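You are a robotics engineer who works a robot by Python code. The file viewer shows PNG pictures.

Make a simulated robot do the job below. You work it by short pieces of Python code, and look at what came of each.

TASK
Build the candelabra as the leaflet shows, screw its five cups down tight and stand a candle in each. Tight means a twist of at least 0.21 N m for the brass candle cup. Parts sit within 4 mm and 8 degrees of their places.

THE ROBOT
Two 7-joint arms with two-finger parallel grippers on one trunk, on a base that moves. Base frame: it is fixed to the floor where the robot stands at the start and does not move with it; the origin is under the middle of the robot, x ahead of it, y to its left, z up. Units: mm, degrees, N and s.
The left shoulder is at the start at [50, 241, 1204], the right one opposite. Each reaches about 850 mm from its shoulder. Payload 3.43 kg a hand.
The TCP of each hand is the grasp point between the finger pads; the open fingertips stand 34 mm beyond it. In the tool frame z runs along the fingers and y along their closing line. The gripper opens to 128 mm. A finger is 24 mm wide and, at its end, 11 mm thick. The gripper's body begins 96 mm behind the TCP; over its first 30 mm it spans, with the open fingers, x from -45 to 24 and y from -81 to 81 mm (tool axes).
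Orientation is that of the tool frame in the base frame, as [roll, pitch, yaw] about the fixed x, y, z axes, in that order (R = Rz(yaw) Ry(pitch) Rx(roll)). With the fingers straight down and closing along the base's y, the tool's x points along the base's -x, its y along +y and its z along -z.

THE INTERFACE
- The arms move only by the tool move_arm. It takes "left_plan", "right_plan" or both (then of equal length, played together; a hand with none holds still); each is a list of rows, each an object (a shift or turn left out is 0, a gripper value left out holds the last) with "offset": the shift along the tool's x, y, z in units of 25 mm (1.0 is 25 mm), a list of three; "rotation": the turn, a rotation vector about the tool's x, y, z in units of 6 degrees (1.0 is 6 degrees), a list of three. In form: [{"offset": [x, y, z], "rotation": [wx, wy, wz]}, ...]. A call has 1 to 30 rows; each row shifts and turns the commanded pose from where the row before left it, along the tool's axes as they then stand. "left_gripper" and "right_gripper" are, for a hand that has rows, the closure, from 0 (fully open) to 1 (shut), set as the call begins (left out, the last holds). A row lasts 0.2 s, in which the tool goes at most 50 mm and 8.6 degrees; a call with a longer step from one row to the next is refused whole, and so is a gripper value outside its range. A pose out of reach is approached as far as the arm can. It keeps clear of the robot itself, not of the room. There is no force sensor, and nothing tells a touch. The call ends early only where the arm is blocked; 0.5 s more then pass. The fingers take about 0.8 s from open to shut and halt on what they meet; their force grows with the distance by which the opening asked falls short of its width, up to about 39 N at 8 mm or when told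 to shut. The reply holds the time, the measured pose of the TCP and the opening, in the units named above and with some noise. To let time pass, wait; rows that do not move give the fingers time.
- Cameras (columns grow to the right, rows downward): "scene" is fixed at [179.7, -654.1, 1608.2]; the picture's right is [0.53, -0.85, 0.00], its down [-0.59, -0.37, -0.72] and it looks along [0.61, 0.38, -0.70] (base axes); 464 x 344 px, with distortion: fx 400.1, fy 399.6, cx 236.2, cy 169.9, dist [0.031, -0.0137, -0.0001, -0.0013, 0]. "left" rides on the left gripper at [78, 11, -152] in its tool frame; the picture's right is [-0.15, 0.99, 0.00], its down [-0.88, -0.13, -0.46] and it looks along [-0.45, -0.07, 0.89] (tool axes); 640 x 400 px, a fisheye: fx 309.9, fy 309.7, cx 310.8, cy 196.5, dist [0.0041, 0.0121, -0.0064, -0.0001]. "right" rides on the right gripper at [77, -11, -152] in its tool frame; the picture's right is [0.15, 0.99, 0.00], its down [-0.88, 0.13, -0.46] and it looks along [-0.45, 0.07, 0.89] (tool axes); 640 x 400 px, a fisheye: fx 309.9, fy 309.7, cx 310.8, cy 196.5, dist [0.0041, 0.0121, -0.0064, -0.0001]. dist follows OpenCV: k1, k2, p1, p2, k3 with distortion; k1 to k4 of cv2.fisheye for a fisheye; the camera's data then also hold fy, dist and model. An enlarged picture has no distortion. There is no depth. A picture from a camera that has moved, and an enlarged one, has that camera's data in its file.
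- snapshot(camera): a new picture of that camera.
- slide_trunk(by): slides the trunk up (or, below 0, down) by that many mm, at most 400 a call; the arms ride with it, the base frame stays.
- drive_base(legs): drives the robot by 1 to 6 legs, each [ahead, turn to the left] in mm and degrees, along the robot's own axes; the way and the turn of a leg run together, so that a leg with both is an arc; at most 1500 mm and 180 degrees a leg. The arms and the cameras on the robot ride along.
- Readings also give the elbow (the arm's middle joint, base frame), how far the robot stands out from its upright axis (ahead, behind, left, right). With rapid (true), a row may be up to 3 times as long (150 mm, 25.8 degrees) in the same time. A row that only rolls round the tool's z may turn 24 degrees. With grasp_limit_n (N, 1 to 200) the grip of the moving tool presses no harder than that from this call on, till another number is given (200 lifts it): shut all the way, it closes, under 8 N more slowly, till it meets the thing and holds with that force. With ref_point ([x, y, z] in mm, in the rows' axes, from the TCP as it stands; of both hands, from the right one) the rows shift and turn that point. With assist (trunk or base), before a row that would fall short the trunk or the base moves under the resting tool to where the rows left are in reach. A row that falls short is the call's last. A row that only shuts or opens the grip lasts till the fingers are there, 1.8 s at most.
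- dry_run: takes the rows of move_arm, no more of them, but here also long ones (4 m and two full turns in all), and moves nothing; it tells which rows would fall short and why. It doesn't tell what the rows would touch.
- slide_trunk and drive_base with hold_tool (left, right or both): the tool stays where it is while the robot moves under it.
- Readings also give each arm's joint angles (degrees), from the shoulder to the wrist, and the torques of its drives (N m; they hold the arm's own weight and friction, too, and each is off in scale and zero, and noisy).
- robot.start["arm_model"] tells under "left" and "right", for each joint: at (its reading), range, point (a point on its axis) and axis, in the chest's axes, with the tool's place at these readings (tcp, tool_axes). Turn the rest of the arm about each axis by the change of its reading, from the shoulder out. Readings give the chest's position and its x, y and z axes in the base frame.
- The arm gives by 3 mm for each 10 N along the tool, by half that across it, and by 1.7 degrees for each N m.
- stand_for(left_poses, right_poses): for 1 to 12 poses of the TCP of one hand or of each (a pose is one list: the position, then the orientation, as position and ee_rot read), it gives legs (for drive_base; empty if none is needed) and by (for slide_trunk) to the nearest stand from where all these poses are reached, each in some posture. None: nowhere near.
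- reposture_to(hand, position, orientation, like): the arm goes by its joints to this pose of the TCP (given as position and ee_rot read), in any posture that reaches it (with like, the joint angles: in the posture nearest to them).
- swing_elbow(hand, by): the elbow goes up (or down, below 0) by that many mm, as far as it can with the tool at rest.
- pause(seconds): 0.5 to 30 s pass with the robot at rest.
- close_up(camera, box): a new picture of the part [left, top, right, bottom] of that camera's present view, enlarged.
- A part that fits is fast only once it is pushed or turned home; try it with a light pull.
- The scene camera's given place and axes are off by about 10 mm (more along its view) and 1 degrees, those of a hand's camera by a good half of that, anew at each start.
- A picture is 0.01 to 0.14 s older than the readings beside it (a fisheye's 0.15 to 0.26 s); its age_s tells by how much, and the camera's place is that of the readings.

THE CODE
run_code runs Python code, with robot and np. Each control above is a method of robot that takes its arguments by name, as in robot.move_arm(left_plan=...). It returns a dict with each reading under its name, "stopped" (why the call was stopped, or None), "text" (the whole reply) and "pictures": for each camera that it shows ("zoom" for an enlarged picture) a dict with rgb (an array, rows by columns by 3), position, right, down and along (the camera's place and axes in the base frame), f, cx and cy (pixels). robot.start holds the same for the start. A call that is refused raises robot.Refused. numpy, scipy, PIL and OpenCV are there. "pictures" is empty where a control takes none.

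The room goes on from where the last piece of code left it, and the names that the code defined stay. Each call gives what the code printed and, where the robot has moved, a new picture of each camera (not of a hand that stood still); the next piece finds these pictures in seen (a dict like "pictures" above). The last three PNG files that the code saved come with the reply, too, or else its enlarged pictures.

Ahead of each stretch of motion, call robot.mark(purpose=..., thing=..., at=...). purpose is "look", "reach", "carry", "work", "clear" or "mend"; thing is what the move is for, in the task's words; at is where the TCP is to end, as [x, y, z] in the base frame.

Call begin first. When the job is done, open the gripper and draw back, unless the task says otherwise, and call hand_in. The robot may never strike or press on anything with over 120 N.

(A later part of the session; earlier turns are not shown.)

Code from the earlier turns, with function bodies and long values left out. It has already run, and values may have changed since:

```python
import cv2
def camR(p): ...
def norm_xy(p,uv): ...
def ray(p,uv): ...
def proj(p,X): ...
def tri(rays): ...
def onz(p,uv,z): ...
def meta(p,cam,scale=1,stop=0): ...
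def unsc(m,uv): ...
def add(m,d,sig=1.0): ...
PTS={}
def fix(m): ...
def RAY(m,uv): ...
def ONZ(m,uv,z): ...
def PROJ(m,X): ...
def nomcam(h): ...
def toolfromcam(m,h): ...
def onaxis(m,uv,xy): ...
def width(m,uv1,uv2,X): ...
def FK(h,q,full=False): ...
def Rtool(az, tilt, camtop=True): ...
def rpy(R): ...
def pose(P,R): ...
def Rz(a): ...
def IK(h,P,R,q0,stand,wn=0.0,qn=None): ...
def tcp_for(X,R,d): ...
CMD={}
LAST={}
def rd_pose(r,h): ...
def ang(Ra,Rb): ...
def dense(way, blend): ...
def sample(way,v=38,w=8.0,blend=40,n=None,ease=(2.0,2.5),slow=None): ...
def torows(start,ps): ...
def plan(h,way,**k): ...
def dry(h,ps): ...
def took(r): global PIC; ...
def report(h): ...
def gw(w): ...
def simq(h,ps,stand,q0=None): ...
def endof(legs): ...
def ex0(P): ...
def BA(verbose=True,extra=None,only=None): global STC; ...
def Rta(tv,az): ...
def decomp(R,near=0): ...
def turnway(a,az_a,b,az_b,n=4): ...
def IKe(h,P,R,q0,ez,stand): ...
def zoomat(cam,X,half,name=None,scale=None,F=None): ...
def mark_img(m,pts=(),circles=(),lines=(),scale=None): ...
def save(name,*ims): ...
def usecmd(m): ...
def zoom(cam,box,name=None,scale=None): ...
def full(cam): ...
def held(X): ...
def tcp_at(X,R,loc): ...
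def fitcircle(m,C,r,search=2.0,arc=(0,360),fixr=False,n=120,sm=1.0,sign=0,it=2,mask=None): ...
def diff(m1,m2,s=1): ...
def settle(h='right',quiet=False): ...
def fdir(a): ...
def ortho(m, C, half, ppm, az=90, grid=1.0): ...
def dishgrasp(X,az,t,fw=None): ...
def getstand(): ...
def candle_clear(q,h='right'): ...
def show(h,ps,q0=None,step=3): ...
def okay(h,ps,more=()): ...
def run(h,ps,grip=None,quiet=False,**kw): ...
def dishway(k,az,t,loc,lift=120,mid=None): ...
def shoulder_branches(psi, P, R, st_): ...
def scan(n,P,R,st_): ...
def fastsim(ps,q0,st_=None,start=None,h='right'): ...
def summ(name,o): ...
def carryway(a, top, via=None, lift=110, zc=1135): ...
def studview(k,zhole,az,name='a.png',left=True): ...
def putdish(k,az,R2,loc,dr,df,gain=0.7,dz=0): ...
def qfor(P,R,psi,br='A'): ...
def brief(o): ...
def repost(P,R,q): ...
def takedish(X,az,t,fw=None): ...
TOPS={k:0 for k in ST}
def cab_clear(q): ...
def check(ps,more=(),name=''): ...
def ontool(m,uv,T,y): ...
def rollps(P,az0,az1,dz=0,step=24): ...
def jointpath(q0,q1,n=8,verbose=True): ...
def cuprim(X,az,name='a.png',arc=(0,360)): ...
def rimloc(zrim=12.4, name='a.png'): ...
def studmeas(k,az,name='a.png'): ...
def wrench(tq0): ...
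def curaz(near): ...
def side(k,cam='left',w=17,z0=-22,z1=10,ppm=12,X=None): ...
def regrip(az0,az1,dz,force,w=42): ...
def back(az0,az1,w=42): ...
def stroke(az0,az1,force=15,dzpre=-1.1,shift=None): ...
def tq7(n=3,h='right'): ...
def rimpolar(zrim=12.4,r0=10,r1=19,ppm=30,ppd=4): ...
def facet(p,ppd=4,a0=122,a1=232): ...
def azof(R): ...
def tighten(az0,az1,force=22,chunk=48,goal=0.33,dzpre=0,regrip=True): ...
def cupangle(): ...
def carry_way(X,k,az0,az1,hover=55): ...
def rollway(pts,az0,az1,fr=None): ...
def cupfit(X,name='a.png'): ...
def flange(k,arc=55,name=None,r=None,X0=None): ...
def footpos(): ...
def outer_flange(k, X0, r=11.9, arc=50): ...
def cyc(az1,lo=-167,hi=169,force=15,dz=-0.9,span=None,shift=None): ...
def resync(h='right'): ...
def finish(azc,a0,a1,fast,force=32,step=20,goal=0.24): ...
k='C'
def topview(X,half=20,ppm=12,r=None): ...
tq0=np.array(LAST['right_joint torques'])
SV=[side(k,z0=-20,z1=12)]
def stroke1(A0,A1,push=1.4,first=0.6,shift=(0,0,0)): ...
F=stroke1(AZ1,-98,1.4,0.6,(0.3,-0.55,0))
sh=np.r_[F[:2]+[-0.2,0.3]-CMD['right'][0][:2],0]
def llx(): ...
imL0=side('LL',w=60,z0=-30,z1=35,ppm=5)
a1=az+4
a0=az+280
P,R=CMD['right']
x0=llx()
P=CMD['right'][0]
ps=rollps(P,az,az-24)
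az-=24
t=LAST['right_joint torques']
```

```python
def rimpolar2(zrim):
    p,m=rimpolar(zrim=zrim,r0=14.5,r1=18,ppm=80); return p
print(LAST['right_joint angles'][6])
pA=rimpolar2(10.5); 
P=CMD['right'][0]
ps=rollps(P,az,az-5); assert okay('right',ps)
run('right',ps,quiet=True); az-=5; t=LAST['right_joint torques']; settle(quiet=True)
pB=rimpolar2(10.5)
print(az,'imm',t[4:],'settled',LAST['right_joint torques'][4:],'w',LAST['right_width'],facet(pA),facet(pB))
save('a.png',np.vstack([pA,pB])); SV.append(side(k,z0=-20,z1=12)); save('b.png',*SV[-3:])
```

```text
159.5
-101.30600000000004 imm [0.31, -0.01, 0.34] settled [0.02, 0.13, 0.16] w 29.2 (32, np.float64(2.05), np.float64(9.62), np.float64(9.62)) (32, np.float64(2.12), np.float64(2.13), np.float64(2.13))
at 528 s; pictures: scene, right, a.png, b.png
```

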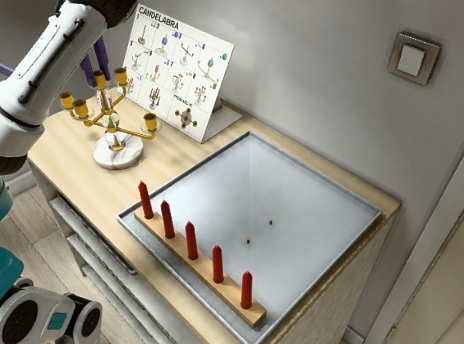

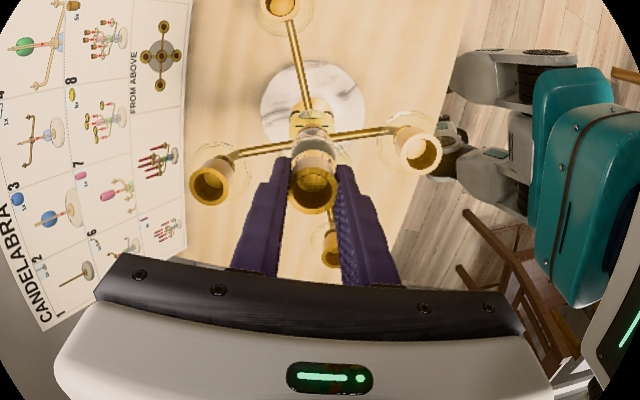

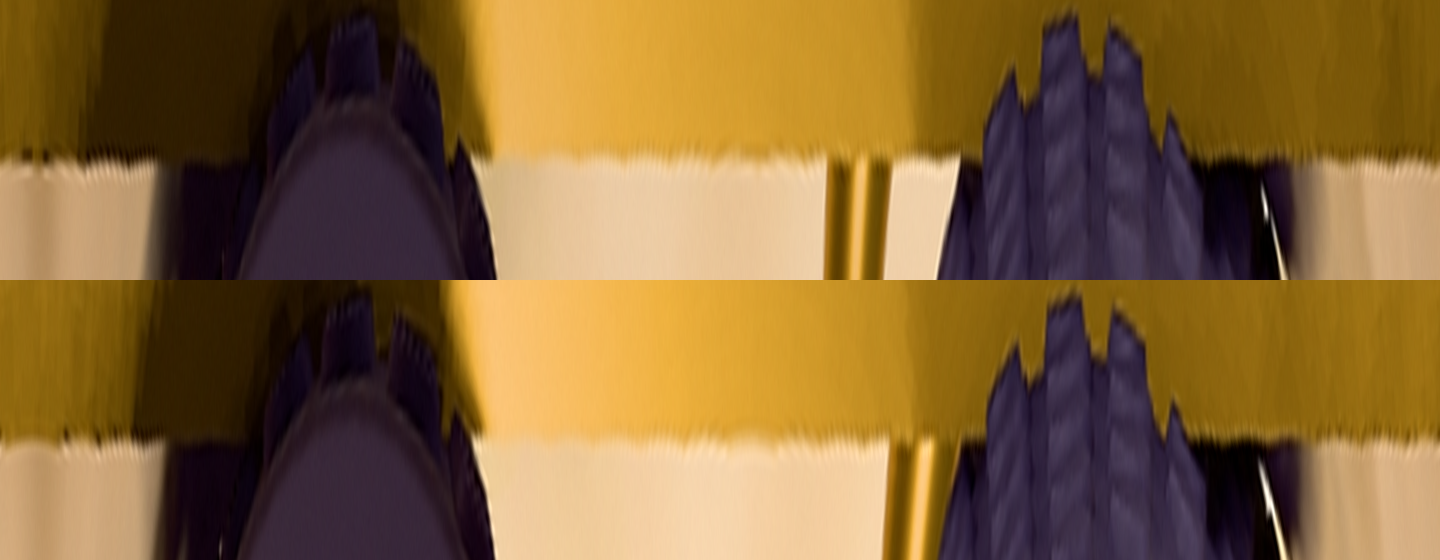

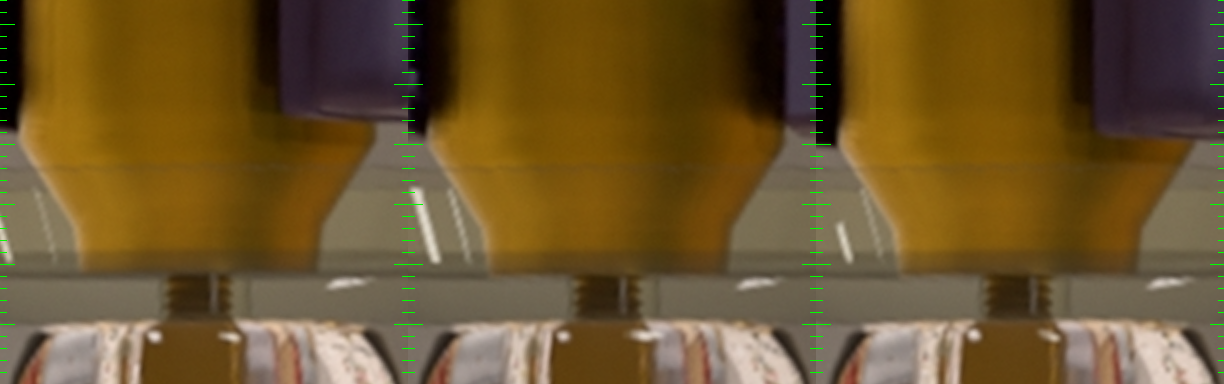

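```python
TOPS['C']=28
CUP={'LL':np.array([738.,214,991.5]),'LR':np.array([781.,-44,991.5]),'SF':np.array([841.,96,1052]),'SN':np.array([679.,74,1052]),'C':np.array([760.,85,1089])}
Rv2=Rtool(-95,0)
for zt in (1179,1228):
    st=(301.5,165,11.63,zt); print('trunk',zt)
    for c in ['c1','c2','c3','c4','c5']:
        for z in (935,975): scan(f'{c} {z}',np.r_[PTS[c][:2],z],Rv2,st)
    for k_ in CUP:
        for dz in (90,135): scan(f'{k_} {dz}',CUP[k_]+[0,0,dz],Rv2,st)
```

```text
trunk 1179
c1 935   A psi60..65(z1066..1083) psi190..195(z1387..1383) | B psi60..195(z1066..1383)
c1 975   A psi190..195(z1407..1402) | B psi65..195(z1104..1402)
c2 935   A psi65..65(z1071..1071) psi185..195(z1418..1411) | B psi65..175(z1071..1418)
c2 975   A psi190..195(z1435..1430) | B psi70..150(z1112..1406)
c3 935   A psi65..70(z1062..1084) psi185..195(z1438..1430) | B psi65..155(z1062..1414)
c3 975   A psi185..195(z1457..1449) | B psi70..140(z1106..1397)
c4 935   A psi65..75(z1057..1102) psi180..195(z1451..1442) | B psi65..150(z1057..1414)
c4 975   A psi70..70(z1102..1102) psi185..195(z1469..1461) | B psi70..140(z1102..1406)
c5 935   A - | B -
c5 975   A - | B -
LL 90    A psi75..160(z1200..1431) | B -
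LL 135   A psi80..165(z1242..1445) | B -
LR 90    A psi80..120(z1213..1358) | B psi95..135(z1269..1402)
LR 135   A psi85..120(z1256..1373) | B psi90..135(z1273..1414)
SF 90    A psi85..145(z1267..1408) | B -
SF 135   A psi90..145(z1303..1415) | B -
SN 90    A psi85..145(z1265..1450) | B psi95..125(z1300..1400)
SN 135   A psi90..145(z1305..1455) | B psi90..125(z1305..1410)
C 90     A psi90..145(z1300..1443) | B psi90..105(z1300..1345)
C 135    A psi95..145(z1336..1448) | B -
trunk 1228
c1 935   A psi55..70(z1076..1126) psi185..195(z1409..1403) | B psi55..195(z1076..1403)
c1 975   A psi60..65(z1111..1128) psi190..195(z1431..1427) | B psi60..195(z1111..1427)
c2 935   A psi60..70(z1078..1116) psi185..195(z1437..1430) | B psi60..195(z1078..1430)
c2 975   A psi65..65(z1115..1115) psi185..195(z1462..1455) | B psi65..180(z1115..1463)
c3 935   A psi60..75(z1068..1130) psi180..195(z1456..1447) | B psi60..180(z1068..1456)
c3 975   A psi65..70(z1107..1128) psi180..195(z1482..1473) | B psi65..160(z1107..1467)
c4 935   A psi60..75(z1062..1127) psi170..195(z1461..1456) | B psi60..165(z1062..1456)
c4 975   A psi65..75(z1101..1147) psi175..195(z1493..1485) | B psi65..155(z1101..1469)
c5 935   A - | B -
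c5 975   A - | B -
LL 90    A psi70..160(z1204..1466) | B -
LL 135   A psi75..160(z1246..1479) | B -
LR 90    A psi75..120(z1215..1388) | B psi100..140(z1314..1449)
LR 135   A psi80..120(z1260..1405) | B psi95..135(z1316..1450)
SF 90    A psi80..140(z1274..1437) | B -
SF 135   A psi85..145(z1314..1456) | B -
SN 90    A psi80..145(z1267..1492) | B psi100..125(z1346..1437)
SN 135   A psi85..145(z1311..1499) | B psi95..125(z1347..1448)
C 90     A psi85..145(z1307..1484) | B psi95..115(z1341..1406)
C 135    A psi90..145(z1347..1491) | B psi90..105(z1347..1393)
at 528 s; pictures: none, as the robot has not moved
```

```python
Rc_=Rtool(-14,0); Rc5=Rtool(166,16,False); ux=fdir(-14); ZG=905.; LC=78.
def to_candle(P0,R0,c,R,via):
    X=np.r_[PTS[c][:2],ZG]; pre=X+ux*55+[0,0,50]
    return via+[(pre,R)],[(X+ux*18+[0,0,8],R),(X,R)]
def carry_c(c,k,R,R2=None):
    R2=R if R2 is None else R2
    X=np.r_[PTS[c][:2],ZG]; Hh=CUP[k]+[0,0,LC+22]; w=[(X+[0,0,48],R),(X+ux*75+[0,20,75],R)]
    if k=='LL': w+=[(np.array([700,-80,1110.]),R2),(np.array([692,75,1165.]),R2),(np.array([728,190,1125.]),R2)]
    if k=='SF': w+=[(np.array([800,-130,1100.]),R2),(np.array([842,30,1160.]),R2)]
    if k=='SN': w+=[(np.array([690,-130,1085.]),R2),(np.array([681,20,1158.]),R2)]
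    if k=='C': w+=[(np.array([750,-150,1100.]),R2),(np.array([765,10,1190.]),R2)]
    if k=='LR': w+=[(np.array([750,-90,1085.]),R2)]
    return w+[(Hh,R2)],[(Hh-[0,0,20],R2),(Hh-[0,0,41],R2)]
def ret(k,c,R0,R):
    P=CUP[k]+[0,0,LC-18]; up=P+[0,0,125]; X=np.r_[PTS[c][:2],ZG]
    if k=='LL': w=[(P+[0,0,115],R0),(np.array([730,90,1180.]),R0),(np.array([730,-90,1100.]),R)]
    else: w=[(P+[0,-30,20],R0),(P+[0,-80,20],R0)]
    return w
P,R=CMD['right']; q=np.array(LAST['right_joint angles']); cur=(P,R)
seq=[('c4','LL'),('c3','SF'),('c2','SN'),('c1','C'),('c5','LR')]
via=[(P+[0,0,45],Rtool(-95,0)),(np.array([755,-30,1140.]),Rtool(-65,0)),(np.array([715,-190,1040.]),Rtool(-25,0))]
for c,k_ in seq:
    Rr=Rc5 if c=='c5' else Rc_
    w1,w2=to_candle(*cur,c,Rr,via)
    ps=sample([cur]+w1+w2); o=fastsim(ps,q); q=summ('to '+c,o)
    w1,w2=carry_c(c,k_,Rr); ps=sample([ps[-1]]+w1+w2); o=fastsim(ps,q); q=summ('   to '+k_,o); cur=ps[-1]
    P=cur[0]; via=[(P+[0,0,110],Rr),(np.array([730,60 if k_=='LL' else -40,1200.]),Rr),(np.array([730,-170,1080.]),Rr)]
```

```text
to c4        [ 134.  132. -123.  137. -108.  112.   36.] err 0.3 elz 1036 margin 1 j6 cand 153 rows 18
   to LL     [ 123.   16. -113.   93.  -58.   78.   93.] err 0.3 elz 1339 margin 1 j6 cand 161 rows 21
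to c3        [ 125.  136. -111.  127. -107.  108.   18.] err 0.2 elz 1053 margin 1 j6 cand 157 rows 24
   to SF     [ 120.   30. -106.   78.  -65.   95.   72.] err 0.3 elz 1312 margin 1 j6 cand 166 rows 20
to c2        [ 120.  137. -104.  113. -107.  105.    3.] err 0.3 elz 1070 margin 1 j6 cand 159 rows 24
   to SN     [121.  45. -93. 117. -61.  97.  99.] err 0.3 elz 1300 margin 1 j6 cand 169 rows 20
to c1        [ 116.  134. -100.   97. -107.  101.  -12.] err 0.3 elz 1089 margin 1 j6 cand 161 rows 25
   to C      [117.  38. -89.  96. -66. 105.  87.] err 0.2 elz 1298 margin 1 j6 cand 172 rows 23
to c5        [ 107.   98. -116.  129.  -84.   93.   58.] err 0.3 elz 1164 margin 1 j6 cand 165 rows 19
   to LR     [ 113.   55. -104.   91.  -63.  102.   62.] err 0.3 elz 1249 margin 6 j6 cand 173 rows 12
at 528 s; pictures: none, as the robot has not moved
```

```python
P,R=CMD['right']
robot.mark(purpose='clear',thing='brass candle cup',at=[float(P[0]),float(P[1]),1145.])
run('right',[(P,R),(P,R)],grip=1,grasp_limit_n=6,quiet=True)
run('right',[(P,R)],grip=gw(44),quiet=True); print(LAST['right_width']); report('right')
resync(); P,R=CMD['right']; az=azof(R); print(az)
c='c4'
via=[(P+[0,0,46],Rtool(az+8,0)),(np.array([760,-30,1135.]),Rtool(-68,0)),(np.array([725,-190,1020.]),Rtool(-28,0))]
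w1,w2=to_candle(P,R,c,Rc_,via); ps=plan('right',w1,v=40); more=sample([ps[-1]]+w2,v=25)
print(np.round([p[0] for p in ps[:6]])); print(check(ps,more,'to c4'))
for k_ in ('LL','LR','SF','SN'):
    try:
        m=zoomat('right',CUP[k_],28,scale=1); ci=fitcircle(m,CUP[k_],16.4,4,it=4); print(k_,ci)
    except Exception as e: print(k_,e)
```

```text
44.6
right t=528.8 cmd [ 761.25   85.26 1099.4 ] read-cmd [-1.85 -1.36 -3.4 ] rot [-0.25 -0.26  0.21] w 44.6 
   q [140.1, 31.9, -127.6, 101.3, -50.7, 78.6, 163.9] tq [9.96, -0.61, 6.16, -3.51, 0.0, 0.06, -0.03] elbow [610.3, -171.0, 1378.5] chest [300.9, 165.9, 1179.6]
resync [-1.88 -0.31 -2.55]
-101.10000000000001
[[ 759.   85. 1109.]
 [ 759.   79. 1134.]
 [ 760.   51. 1140.]
 [ 760.   17. 1138.]
 [ 759.  -17. 1134.]
 [ 756.  -49. 1120.]]
to c4        [ 134.  131. -123.  137. -108.  111.   36.] err 0.1 elz 1038 margin 1 j6 cand 153 rows 21
   candelabra clearance 255
True
LL (array([739.2 , 212.38, 991.5 ]), 16.37825680868276, 0.033, 0.99)
LR (array([782.49, -43.8 , 991.5 ]), 14.351136208758769, 0.185, 0.53)
SF (array([ 840.26,   94.16, 1052.  ]), 16.363824667006234, 0.02, 1.0)
SN (array([ 678.45,   74.68, 1052.  ]), 16.32801910905346, 0.022, 1.0)
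at 529 s; pictures: scene, right, 1225_zoom.png, 1227_zoom.png, 1229_zoom.png
```

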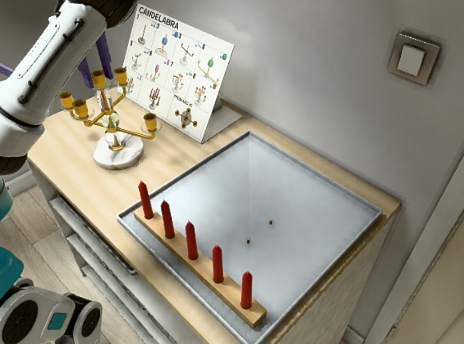

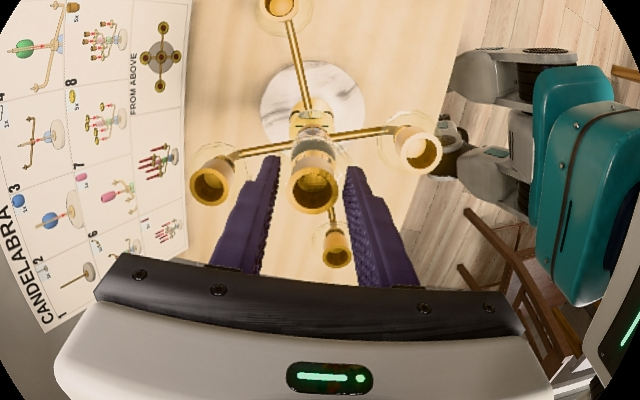

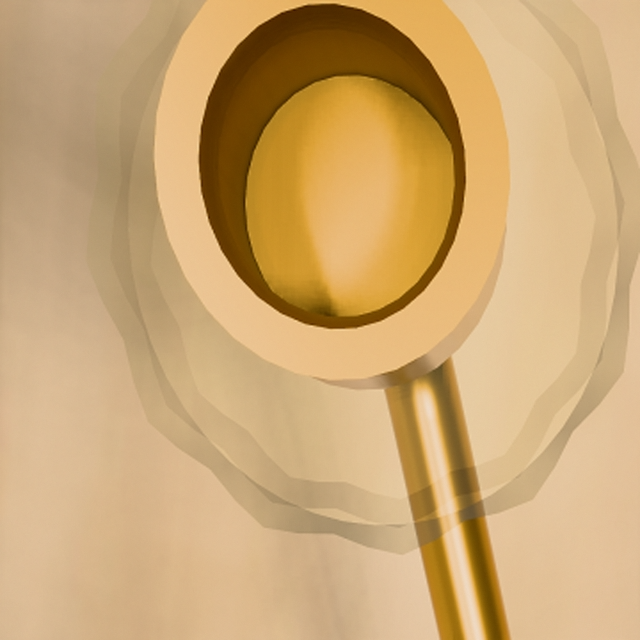

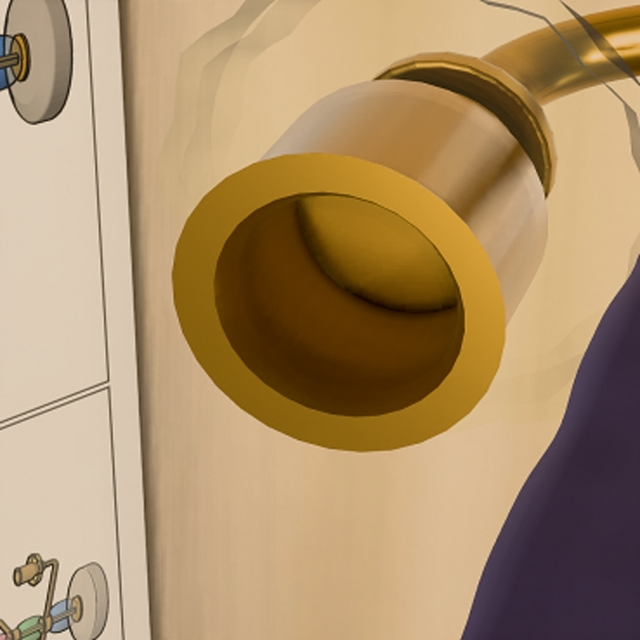

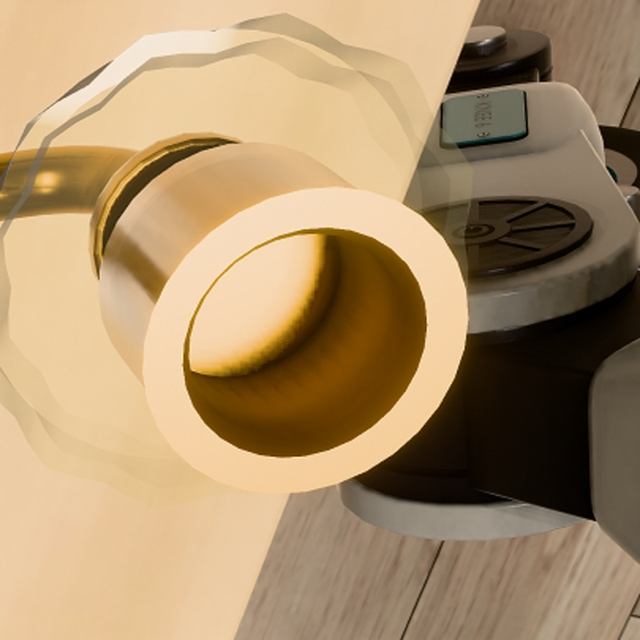

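```python
CUP.update({'LL':np.array([739.,213.5,991.]),'SF':np.array([840.8,94.7,1051.]),'SN':np.array([677.9,75.3,1051.]),'C':np.array([759.5,84.7,1088.5]),'LR':np.array([780.,-43.8,991.])})
robot.mark(purpose='reach',thing='candle',at=[float(PTS[c][0]),float(PTS[c][1]),ZG])
run('right',ps,quiet=True); settle(); print('cand',candle_clear(LAST['right_joint angles']))
def vside(X,cam='right',w=20,z0=825,z1=985,ppm=5):
    return side(None,cam,w=w,z0=z0-900,z1=z1-900,ppm=ppm,X=np.r_[X[:2],900.])
m=zoomat('right',np.r_[PTS[c][:2],900],95,'b.png')
save('a.png',vside(PTS[c]),vside(PTS[c],'scene'))
```

```text
right t=532.8 cmd [ 640.91 -250.12  955.  ] read-cmd [-1.01  1.52 -1.3 ] rot [ 0.39 -0.1  -0.1 ] w 44.6 
   q [117.6, 113.1, -107.6, 127.4, -93.3, 102.6, 41.3] tq [1.15, -4.46, 6.88, 0.36, 0.02, 0.05, -0.04] elbow [370.3, -363.8, 1124.7] chest [300.9, 166.0, 1179.5]
cand 191.83100586185793
at 533 s; pictures: scene, right, b.png, a.png
```

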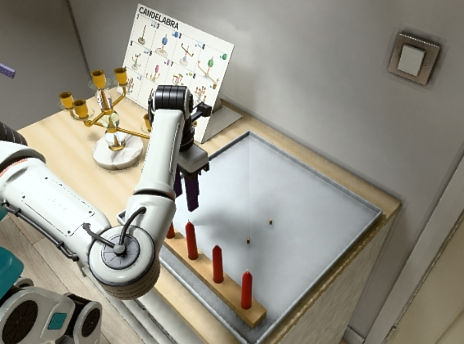

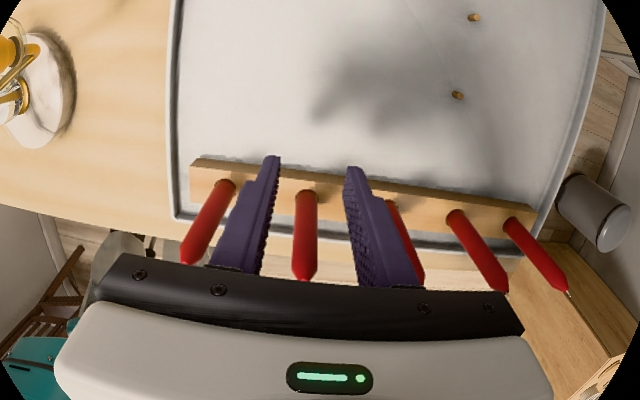

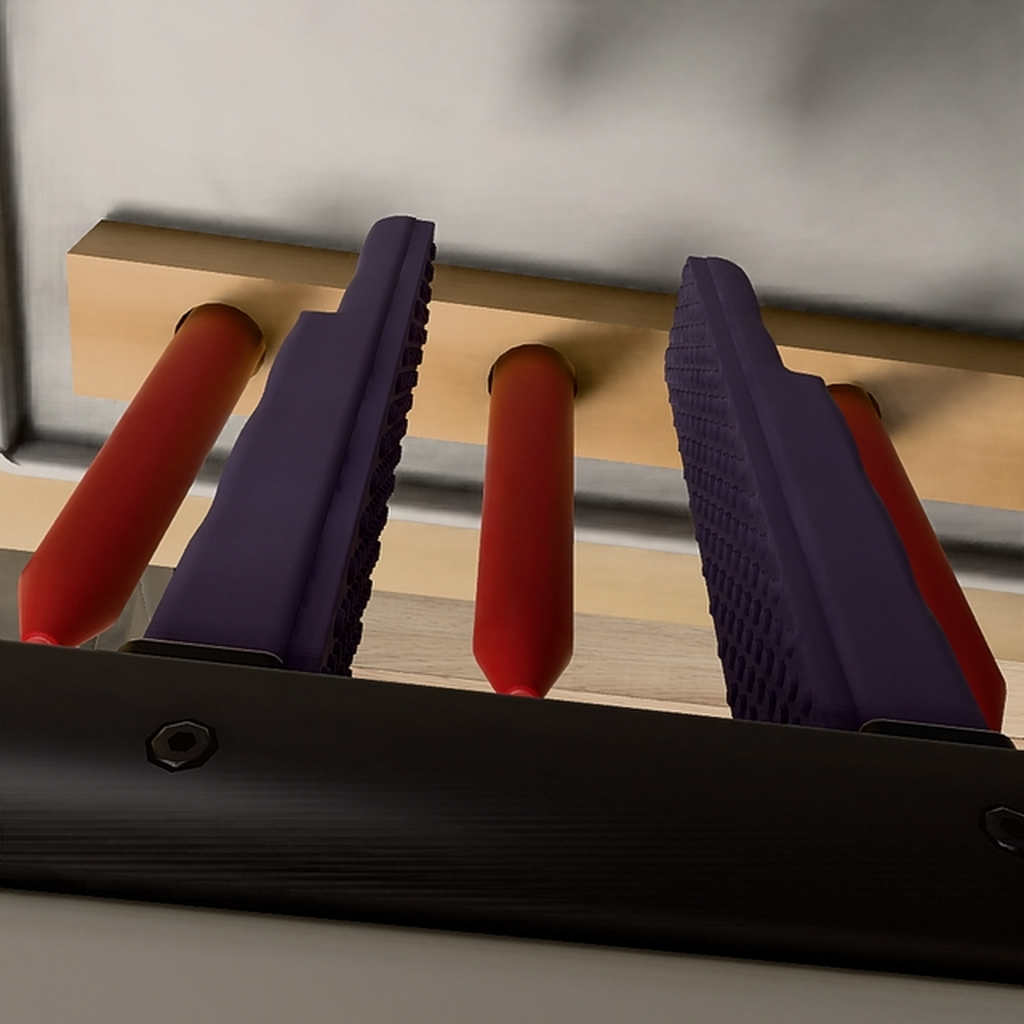

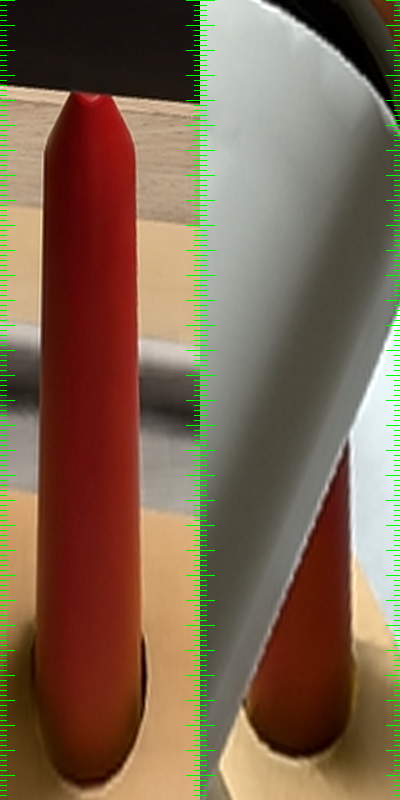

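```python
X=np.r_[PTS[c][:2]+[0.6,-1.7],ZG]
ps=plan('right',[(X+ux*18+[0,0,8],Rc_),(X,Rc_)],v=25); assert check(ps,name='in')
run('right',ps,quiet=True)
run('right',[CMD['right']],grip=1,grasp_limit_n=15,quiet=True); settle()
m=zoomat('right',np.r_[PTS[c][:2],895],60,'b.png')
save('a.png',vside(X),vside(X,'scene'))
```

```text
in           [ 113.  124. -113.  137. -101.   97.   40.] err 0.1 elz 1109 margin 7 j4 cand 163 rows 6
   candelabra clearance 309
right t=536.5 cmd [ 588.14 -238.52  905.  ] read-cmd [-0.54  1.12 -0.6 ] rot [ 0.27 -0.17 -0.2 ] w 20.0 
   q [111.1, 124.3, -111.9, 136.9, -100.9, 95.4, 40.1] tq [-1.12, -2.21, 6.35, 1.25, 0.0, 0.03, -0.09] elbow [308.4, -350.8, 1117.3] chest [300.9, 165.9, 1179.5]
at 537 s; pictures: scene, right, b.png, a.png
```

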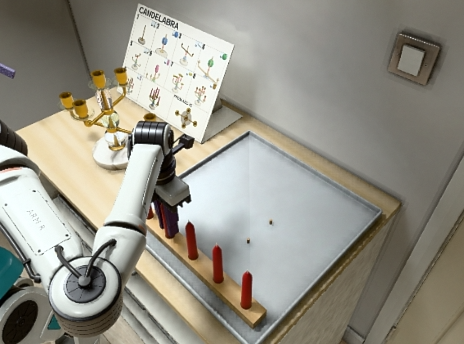

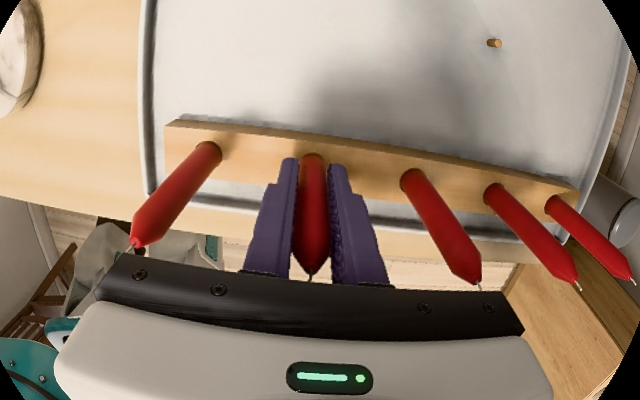

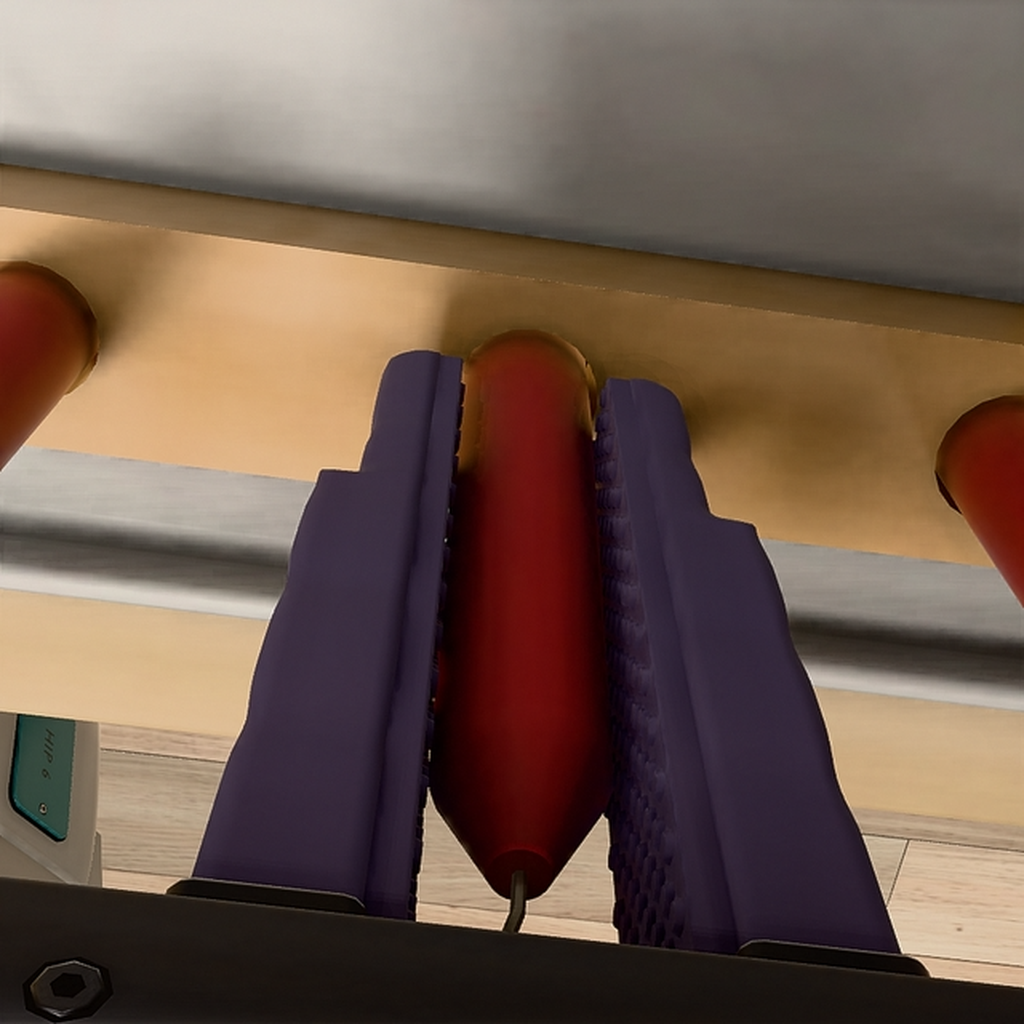

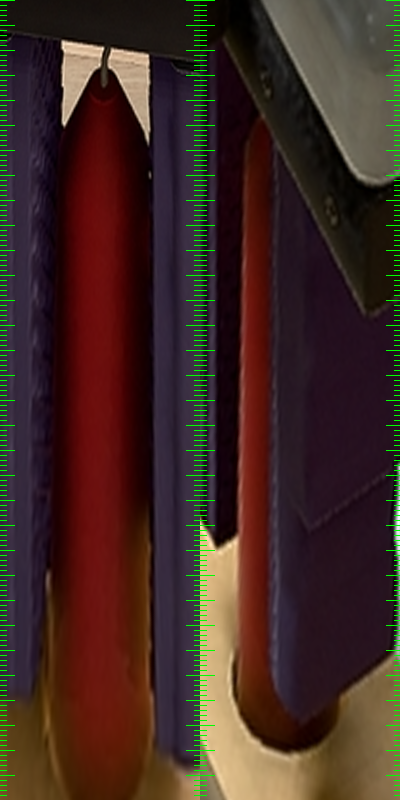

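```python
LC=82.; k='LL'
def carry_c(k,R):
    X=CMD['right'][0]; Hh=CUP[k]+[0,0,LC+20]; w=[(X+[0,0,58],R),(X+ux*80+[0,25,85],R)]
    if k=='LL': w+=[(np.array([705,-80,1110.]),R),(np.array([692,70,1172.]),R),(np.array([728,190,1135.]),R)]
    if k=='SF': w+=[(np.array([800,-130,1100.]),R),(np.array([842,30,1162.]),R)]
    if k=='SN': w+=[(np.array([695,-130,1085.]),R),(np.array([681,20,1160.]),R)]
    if k=='C': w+=[(np.array([750,-150,1100.]),R),(np.array([765,10,1194.]),R)]
    return w+[(Hh,R)],[(Hh-[0,0,20],R),(Hh-[0,0,44],R)]
w,more=carry_c(k,Rc_); ps=plan('right',w,v=42); print(np.round([p[0] for p in ps]))
assert check(ps,more,'carry')
robot.mark(purpose='carry',thing='candle',at=[float(x) for x in CUP[k]+[0,0,62]])
run('right',ps,quiet=True); settle()
save('a.png',side(k,w=30,z0=-15,z1=65,ppm=9,X=CUP[k]))
m=zoomat('right',CUP[k]+[0,0,12],32,'b.png',scale=1)
```

```text
[[ 588. -239.  918.]
 [ 592. -238.  951.]
 [ 624. -236.  975.]
 [ 659. -225.  993.]
 [ 675. -198. 1018.]
 [ 683. -166. 1042.]
 [ 691. -134. 1067.]
 [ 699. -103. 1092.]
 [ 703.  -68. 1114.]
 [ 701.  -31. 1130.]
 [ 697.    7. 1146.]
 [ 695.   45. 1161.]
 [ 698.   85. 1165.]
 [ 708.  124. 1155.]
 [ 719.  161. 1144.]
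 [ 730.  194. 1124.]
 [ 737.  208. 1102.]
 [ 739.  214. 1093.]]
carry        [113.  19. -99.  93. -69.  87.  98.] err 0.2 elz 1292 margin 6 j6 cand 175 rows 20
   candelabra clearance 202
right t=541.1 cmd [ 739.   213.5 1093. ] read-cmd [1.5 0.  2.5] rot [ 0.29 -0.07 -0.2 ] w 20.0 
   q [115.5, 18.0, -95.5, 89.3, -65.9, 92.7, 96.5] tq [12.17, 1.6, 7.49, -2.21, -0.01, 0.06, -0.09] elbow [683.6, -80.6, 1305.7] chest [302.1, 164.1, 1180.1]
at 541 s; pictures: scene, right, a.png, b.png
```

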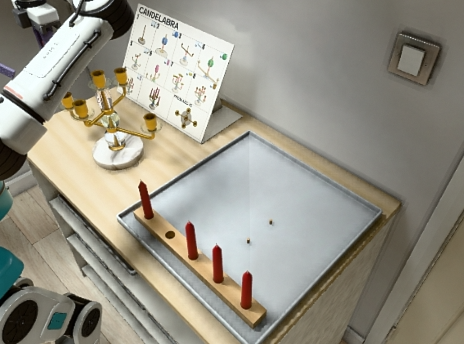

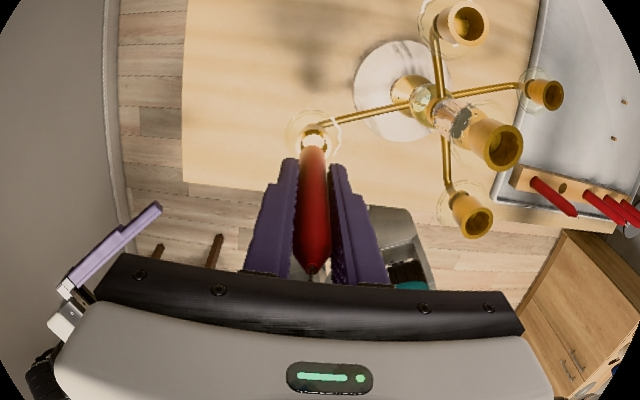

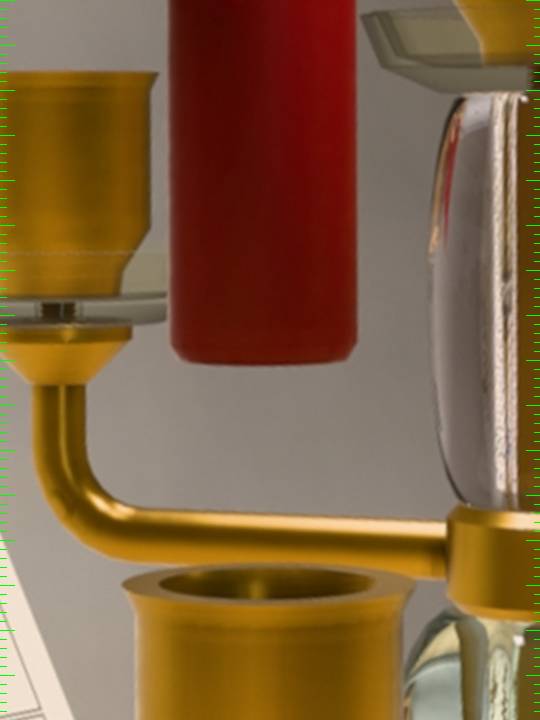

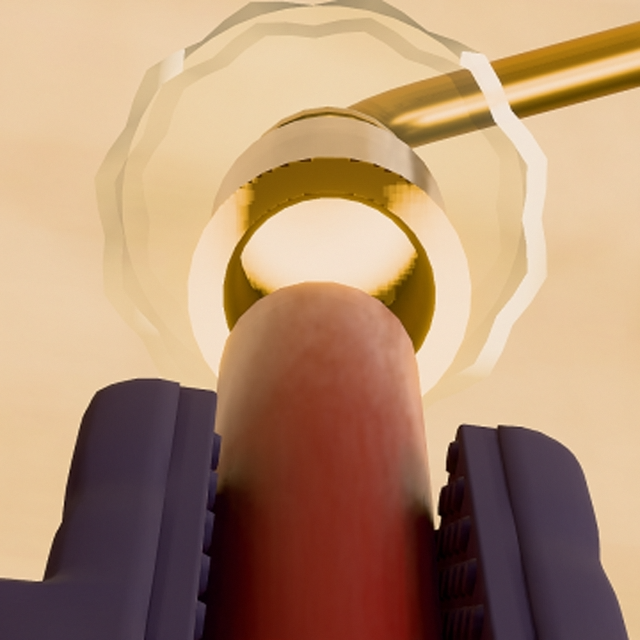

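```python
def candmeas(k,gap,name='b.png',g0=(0,0)):
    P,R=CMD['right']; az=azof(R); zr=CUP[k][2]-(LAST['right_position'][2]-P[2])
    m=zoomat('right',CUP[k]+[0,0,gap/2],28,scale=1)
    C0=np.r_[CUP[k][:2]+g0,zr]
    ci=fitcircle(m,C0,12.4,2.0,((az-95,az+95),),fixr=True,it=3,n=200)
    co=fitcircle(m,ci[0],16.5,0.8,((az-100,az-45),(az+45,az+100)),it=2,n=200)
    B0=np.r_[(P+R@locB)[:2],zr+gap+2]
    cb=fitcircle(m,B0,10.4,1.8,((az-65,az+65),),fixr=True,it=3,n=200)
    if name: save(name,mark_img(m,[ci[0],cb[0]],[ci[:2],co[:2],cb[:2]]))
    print('bore',np.round(ci[0],2),ci[2:],'lip r',round(co[1],2),'foot',np.round(cb[0],2),cb[2:],'held',np.round(held(cb[0]),2),' cup-foot',np.round((ci[0]-cb[0])[:2],2))
    return (ci[0]-cb[0])*[1,1,0]
locB=np.array([0,0,77.])
d=candmeas(k,24.9,g0=(0,-1))
```

```text
bore [736.93 212.65 988.5 ] (0.133, 0.65) lip r 16.48 foot [ 737.87  213.76 1015.4 ] (0.04, 0.99) held [-1.16  0.02 77.6 ]  cup-foot [-0.94 -1.12]
at 541 s; pictures: b.png
```

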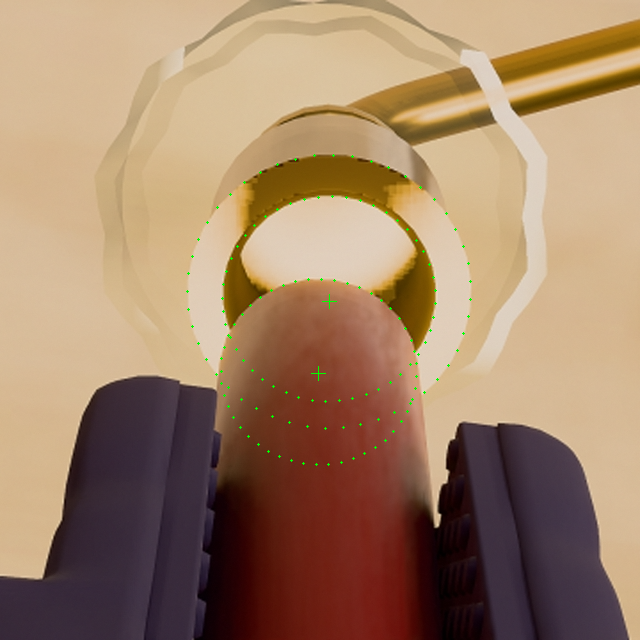

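```python
tq0=np.array(LAST['right_joint torques']); P=CMD['right'][0]+[-0.4,-0.75,0]
ps=[(P-[0,0,z],Rc_) for z in (8,18,25,30,34)]
run('right',ps,quiet=True); settle(); f=wrench(tq0); print('force',f)
SV=[side(k,w=22,z0=-42,z1=25,ppm=9,X=CUP[k])]; save('a.png',*SV)
```

```text
right t=542.9 cmd [ 738.6   212.75 1059.  ] read-cmd [2.   0.45 0.7 ] rot [ 0.29 -0.07 -0.2 ] w 20.0 
   q [112.5, 18.8, -97.4, 92.4, -68.8, 89.1, 97.9] tq [12.5, 2.15, 7.64, -2.11, -0.01, 0.05, -0.09] elbow [687.0, -87.1, 1292.4] chest [302.1, 164.2, 1180.1]
force [ 0.    0.05 -0.61]
at 543 s; pictures: scene, right, a.png
```

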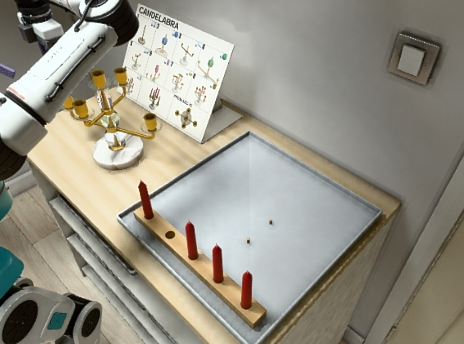

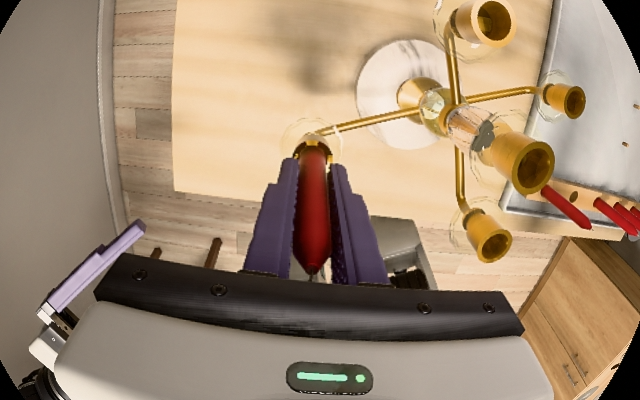

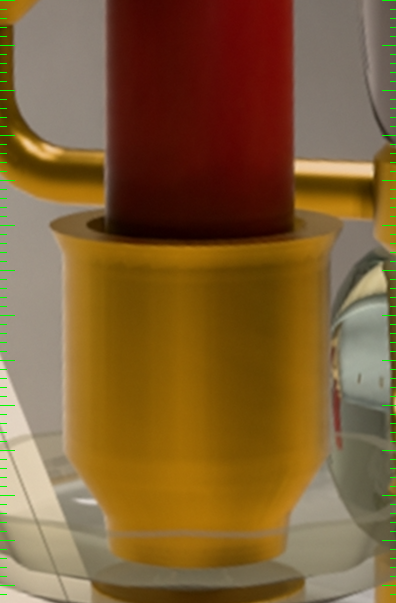

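```python
ps=[(P-[0,0,z],Rc_) for z in (38.5,41.5,43.5)]
run('right',ps,quiet=True); settle(); f=wrench(tq0); print('force',f)
SV.append(side(k,w=22,z0=-42,z1=25,ppm=9,X=CUP[k])); save('a.png',*SV)
```

```text
right t=544.5 cmd [ 738.6   212.75 1049.5 ] read-cmd [ 1.6  -0.75  0.5 ] rot [ 0.29 -0.07 -0.2 ] w 20.0 
   q [111.7, 18.9, -98.0, 93.0, -69.7, 88.1, 98.2] tq [12.26, 1.54, 7.76, -1.99, -0.02, 0.05, -0.09] elbow [688.3, -86.5, 1285.7] chest [302.1, 164.1, 1180.1]
force [ 0.09 -0.07 -0.43]
at 544 s; pictures: scene, right, a.png
```

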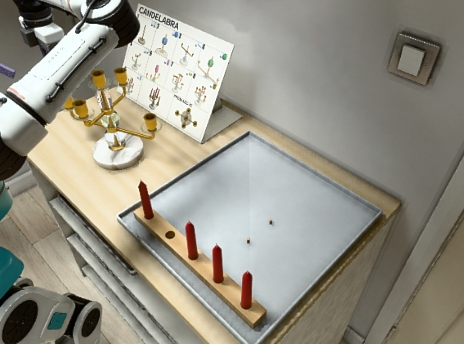

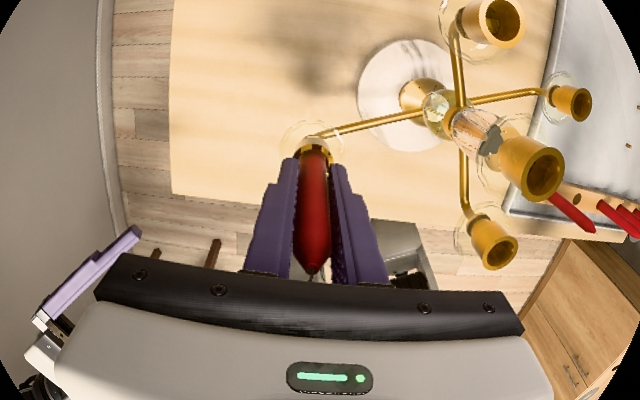

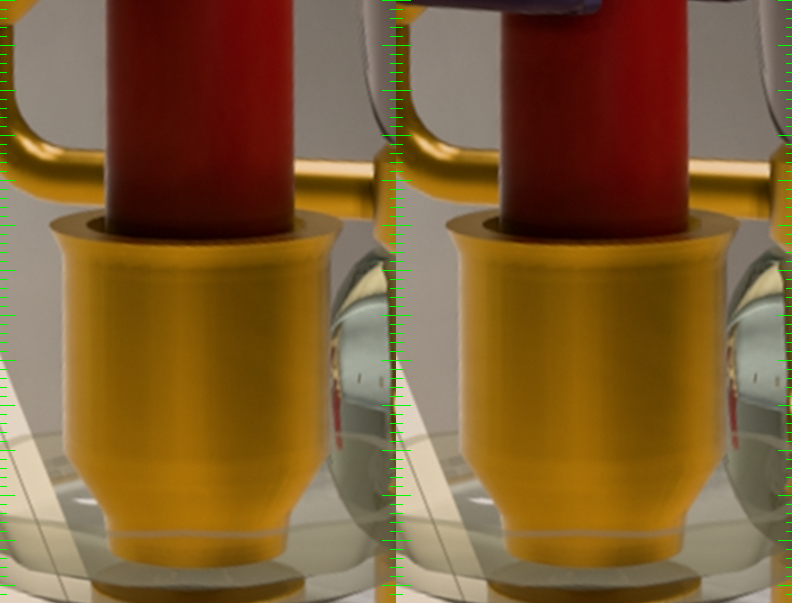

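```python
run('right',[(P-[0,0,45.8],Rc_)],quiet=True); settle(); f=wrench(tq0); print('force',f)
SV.append(side(k,w=22,z0=-42,z1=25,ppm=9,X=CUP[k])); save('a.png',*SV[-2:])
```

```text
right t=545.4 cmd [ 738.6   212.75 1047.2 ] read-cmd [ 0.9  -0.35  1.6 ] rot [ 0.29 -0.07 -0.2 ] w 20.0 
   q [111.5, 18.9, -98.1, 93.2, -69.9, 87.9, 98.2] tq [12.51, 2.0, 7.75, -1.98, -0.01, 0.05, -0.08] elbow [689.9, -86.3, 1287.3] chest [302.1, 164.1, 1180.1]
force [ 0.08  0.01 -0.72]
at 545 s; pictures: scene, a.png
```

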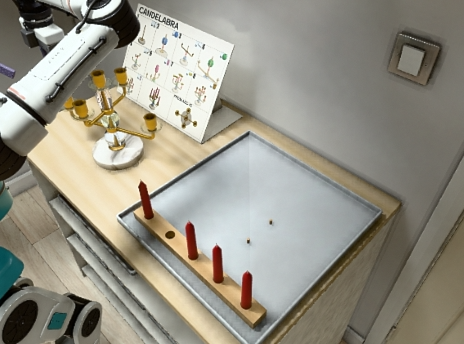

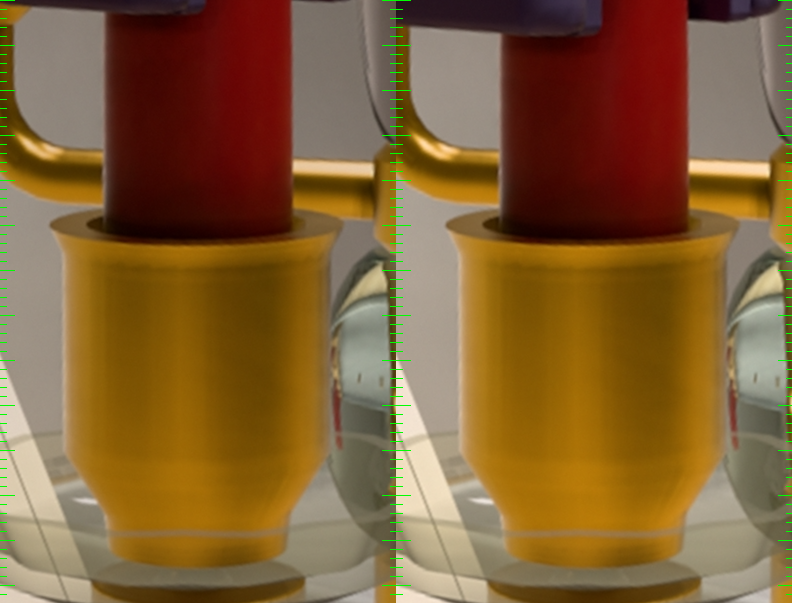

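```python
ims=[]
for k_ in ('SF','C'):
    m=zoomat('right',CUP[k_],26,scale=1); ci=fitcircle(m,CUP[k_]+[-1.5,0,0],16.5,3,it=4); print(k_,ci)
    row=[]
    for dep in (18,22,24):
        im=ortho(m,ci[0]-[0,0,dep],16,10,90,grid=0); cv2.circle(im,(160,160),108,(0,255,0),1); row.append(im)
    ims.append(np.hstack(row))
save('a.png',np.vstack(ims))
```

```text
SF (array([ 840.08,   95.7 , 1051.  ]), 16.33410465565361, 0.029, 0.98)
C (array([ 758.67,   85.06, 1088.5 ]), 14.805948660470031, 0.403, 0.33)
at 545 s; pictures: a.png
```

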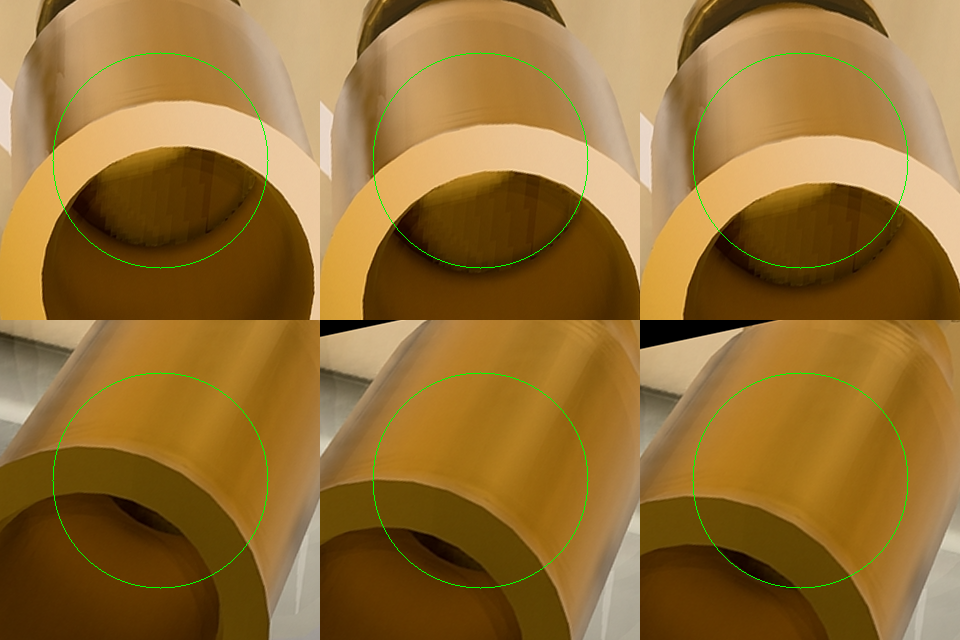

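```python
run('right',[(P-[0,0,48.1],Rc_)],quiet=True); settle(); f=wrench(tq0); print('force',f)
SV.append(side(k,w=22,z0=-42,z1=25,ppm=9,X=CUP[k])); save('a.png',*SV[-2:])
```

```text
right t=546.3 cmd [ 738.6   212.75 1044.9 ] read-cmd [ 0.6  -0.35  3.7 ] rot [ 0.36 -0.19 -0.2 ] w 20.0 
   q [111.5, 19.0, -98.1, 93.5, -70.1, 87.7, 98.5] tq [10.81, 1.63, 6.35, -1.29, 0.2, 0.16, -0.08] elbow [689.9, -86.3, 1287.3] chest [301.9, 164.2, 1180.1]
force [0.96 0.39 3.62]
at 546 s; pictures: scene, a.png
```

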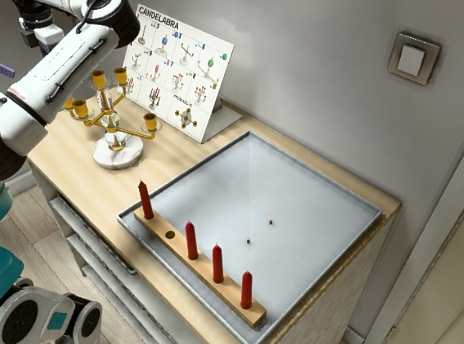

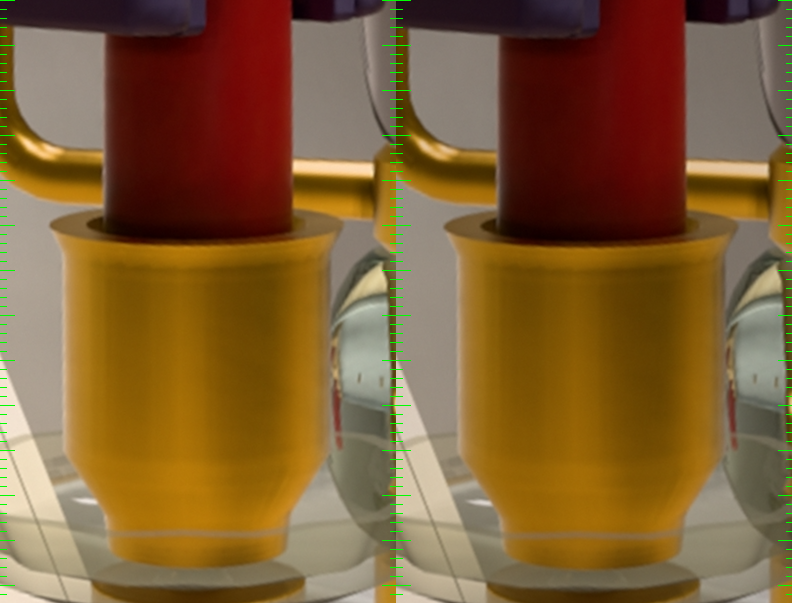

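```python
TOPS['LL']=155; DEP=21.3
P,R=CMD['right']
robot.mark(purpose='clear',thing='candle',at=[float(x) for x in P+ux*50+[0,0,70]])
run('right',[(P,R)],grip=gw(44),quiet=True); print(LAST['right_width'])
c='c3'
via=[(P+ux*55+[0,0,65],Rc_),(np.array([792,120,1160.]),Rc_),(np.array([775,-30,1135.]),Rc_),(np.array([715,-220,1015.]),Rc_)]
w1,w2=to_candle(P,R,c,Rc_,via); ps=plan('right',w1,v=44); more=sample([ps[-1]]+w2,v=25)
print(np.round([p[0] for p in ps[:9]])); assert check(ps,more,'to '+c)
robot.mark(purpose='reach',thing='candle',at=[float(PTS[c][0]),float(PTS[c][1]),ZG])
run('right',ps,quiet=True); settle(); print('cand',candle_clear(LAST['right_joint angles']))
save('a.png',vside(PTS[c]),side('LL',w=20,z0=-40,z1=135,ppm=800/175,X=CUP['LL'])[:800])
```

```text
43.9
[[ 747.  211. 1055.]
 [ 768.  205. 1081.]
 [ 788.  188. 1113.]
 [ 792.  155. 1138.]
 [ 791.  117. 1153.]
 [ 787.   76. 1153.]
 [ 782.   35. 1146.]
 [ 778.   -5. 1139.]
 [ 770.  -44. 1125.]]
to c3        [ 111.  133. -107.  127. -102.   98.   21.] err 0.3 elz 1104 margin 9 j6 cand 162 rows 25
   candelabra clearance 172
right t=551.9 cmd [ 621.1  -329.36  955.  ] read-cmd [-0.4   2.26  0.5 ] rot [-0.05  0.22 -0.2 ] w 43.9 
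   q [106.1, 119.9, -96.7, 118.4, -93.5, 100.2, 24.4] tq [-0.47, -2.76, 7.38, 0.47, 0.04, 0.04, -0.05] elbow [326.8, -359.9, 1136.7] chest [302.1, 164.1, 1179.7]
cand 203.05453731410213
at 552 s; pictures: scene, right, a.png
```

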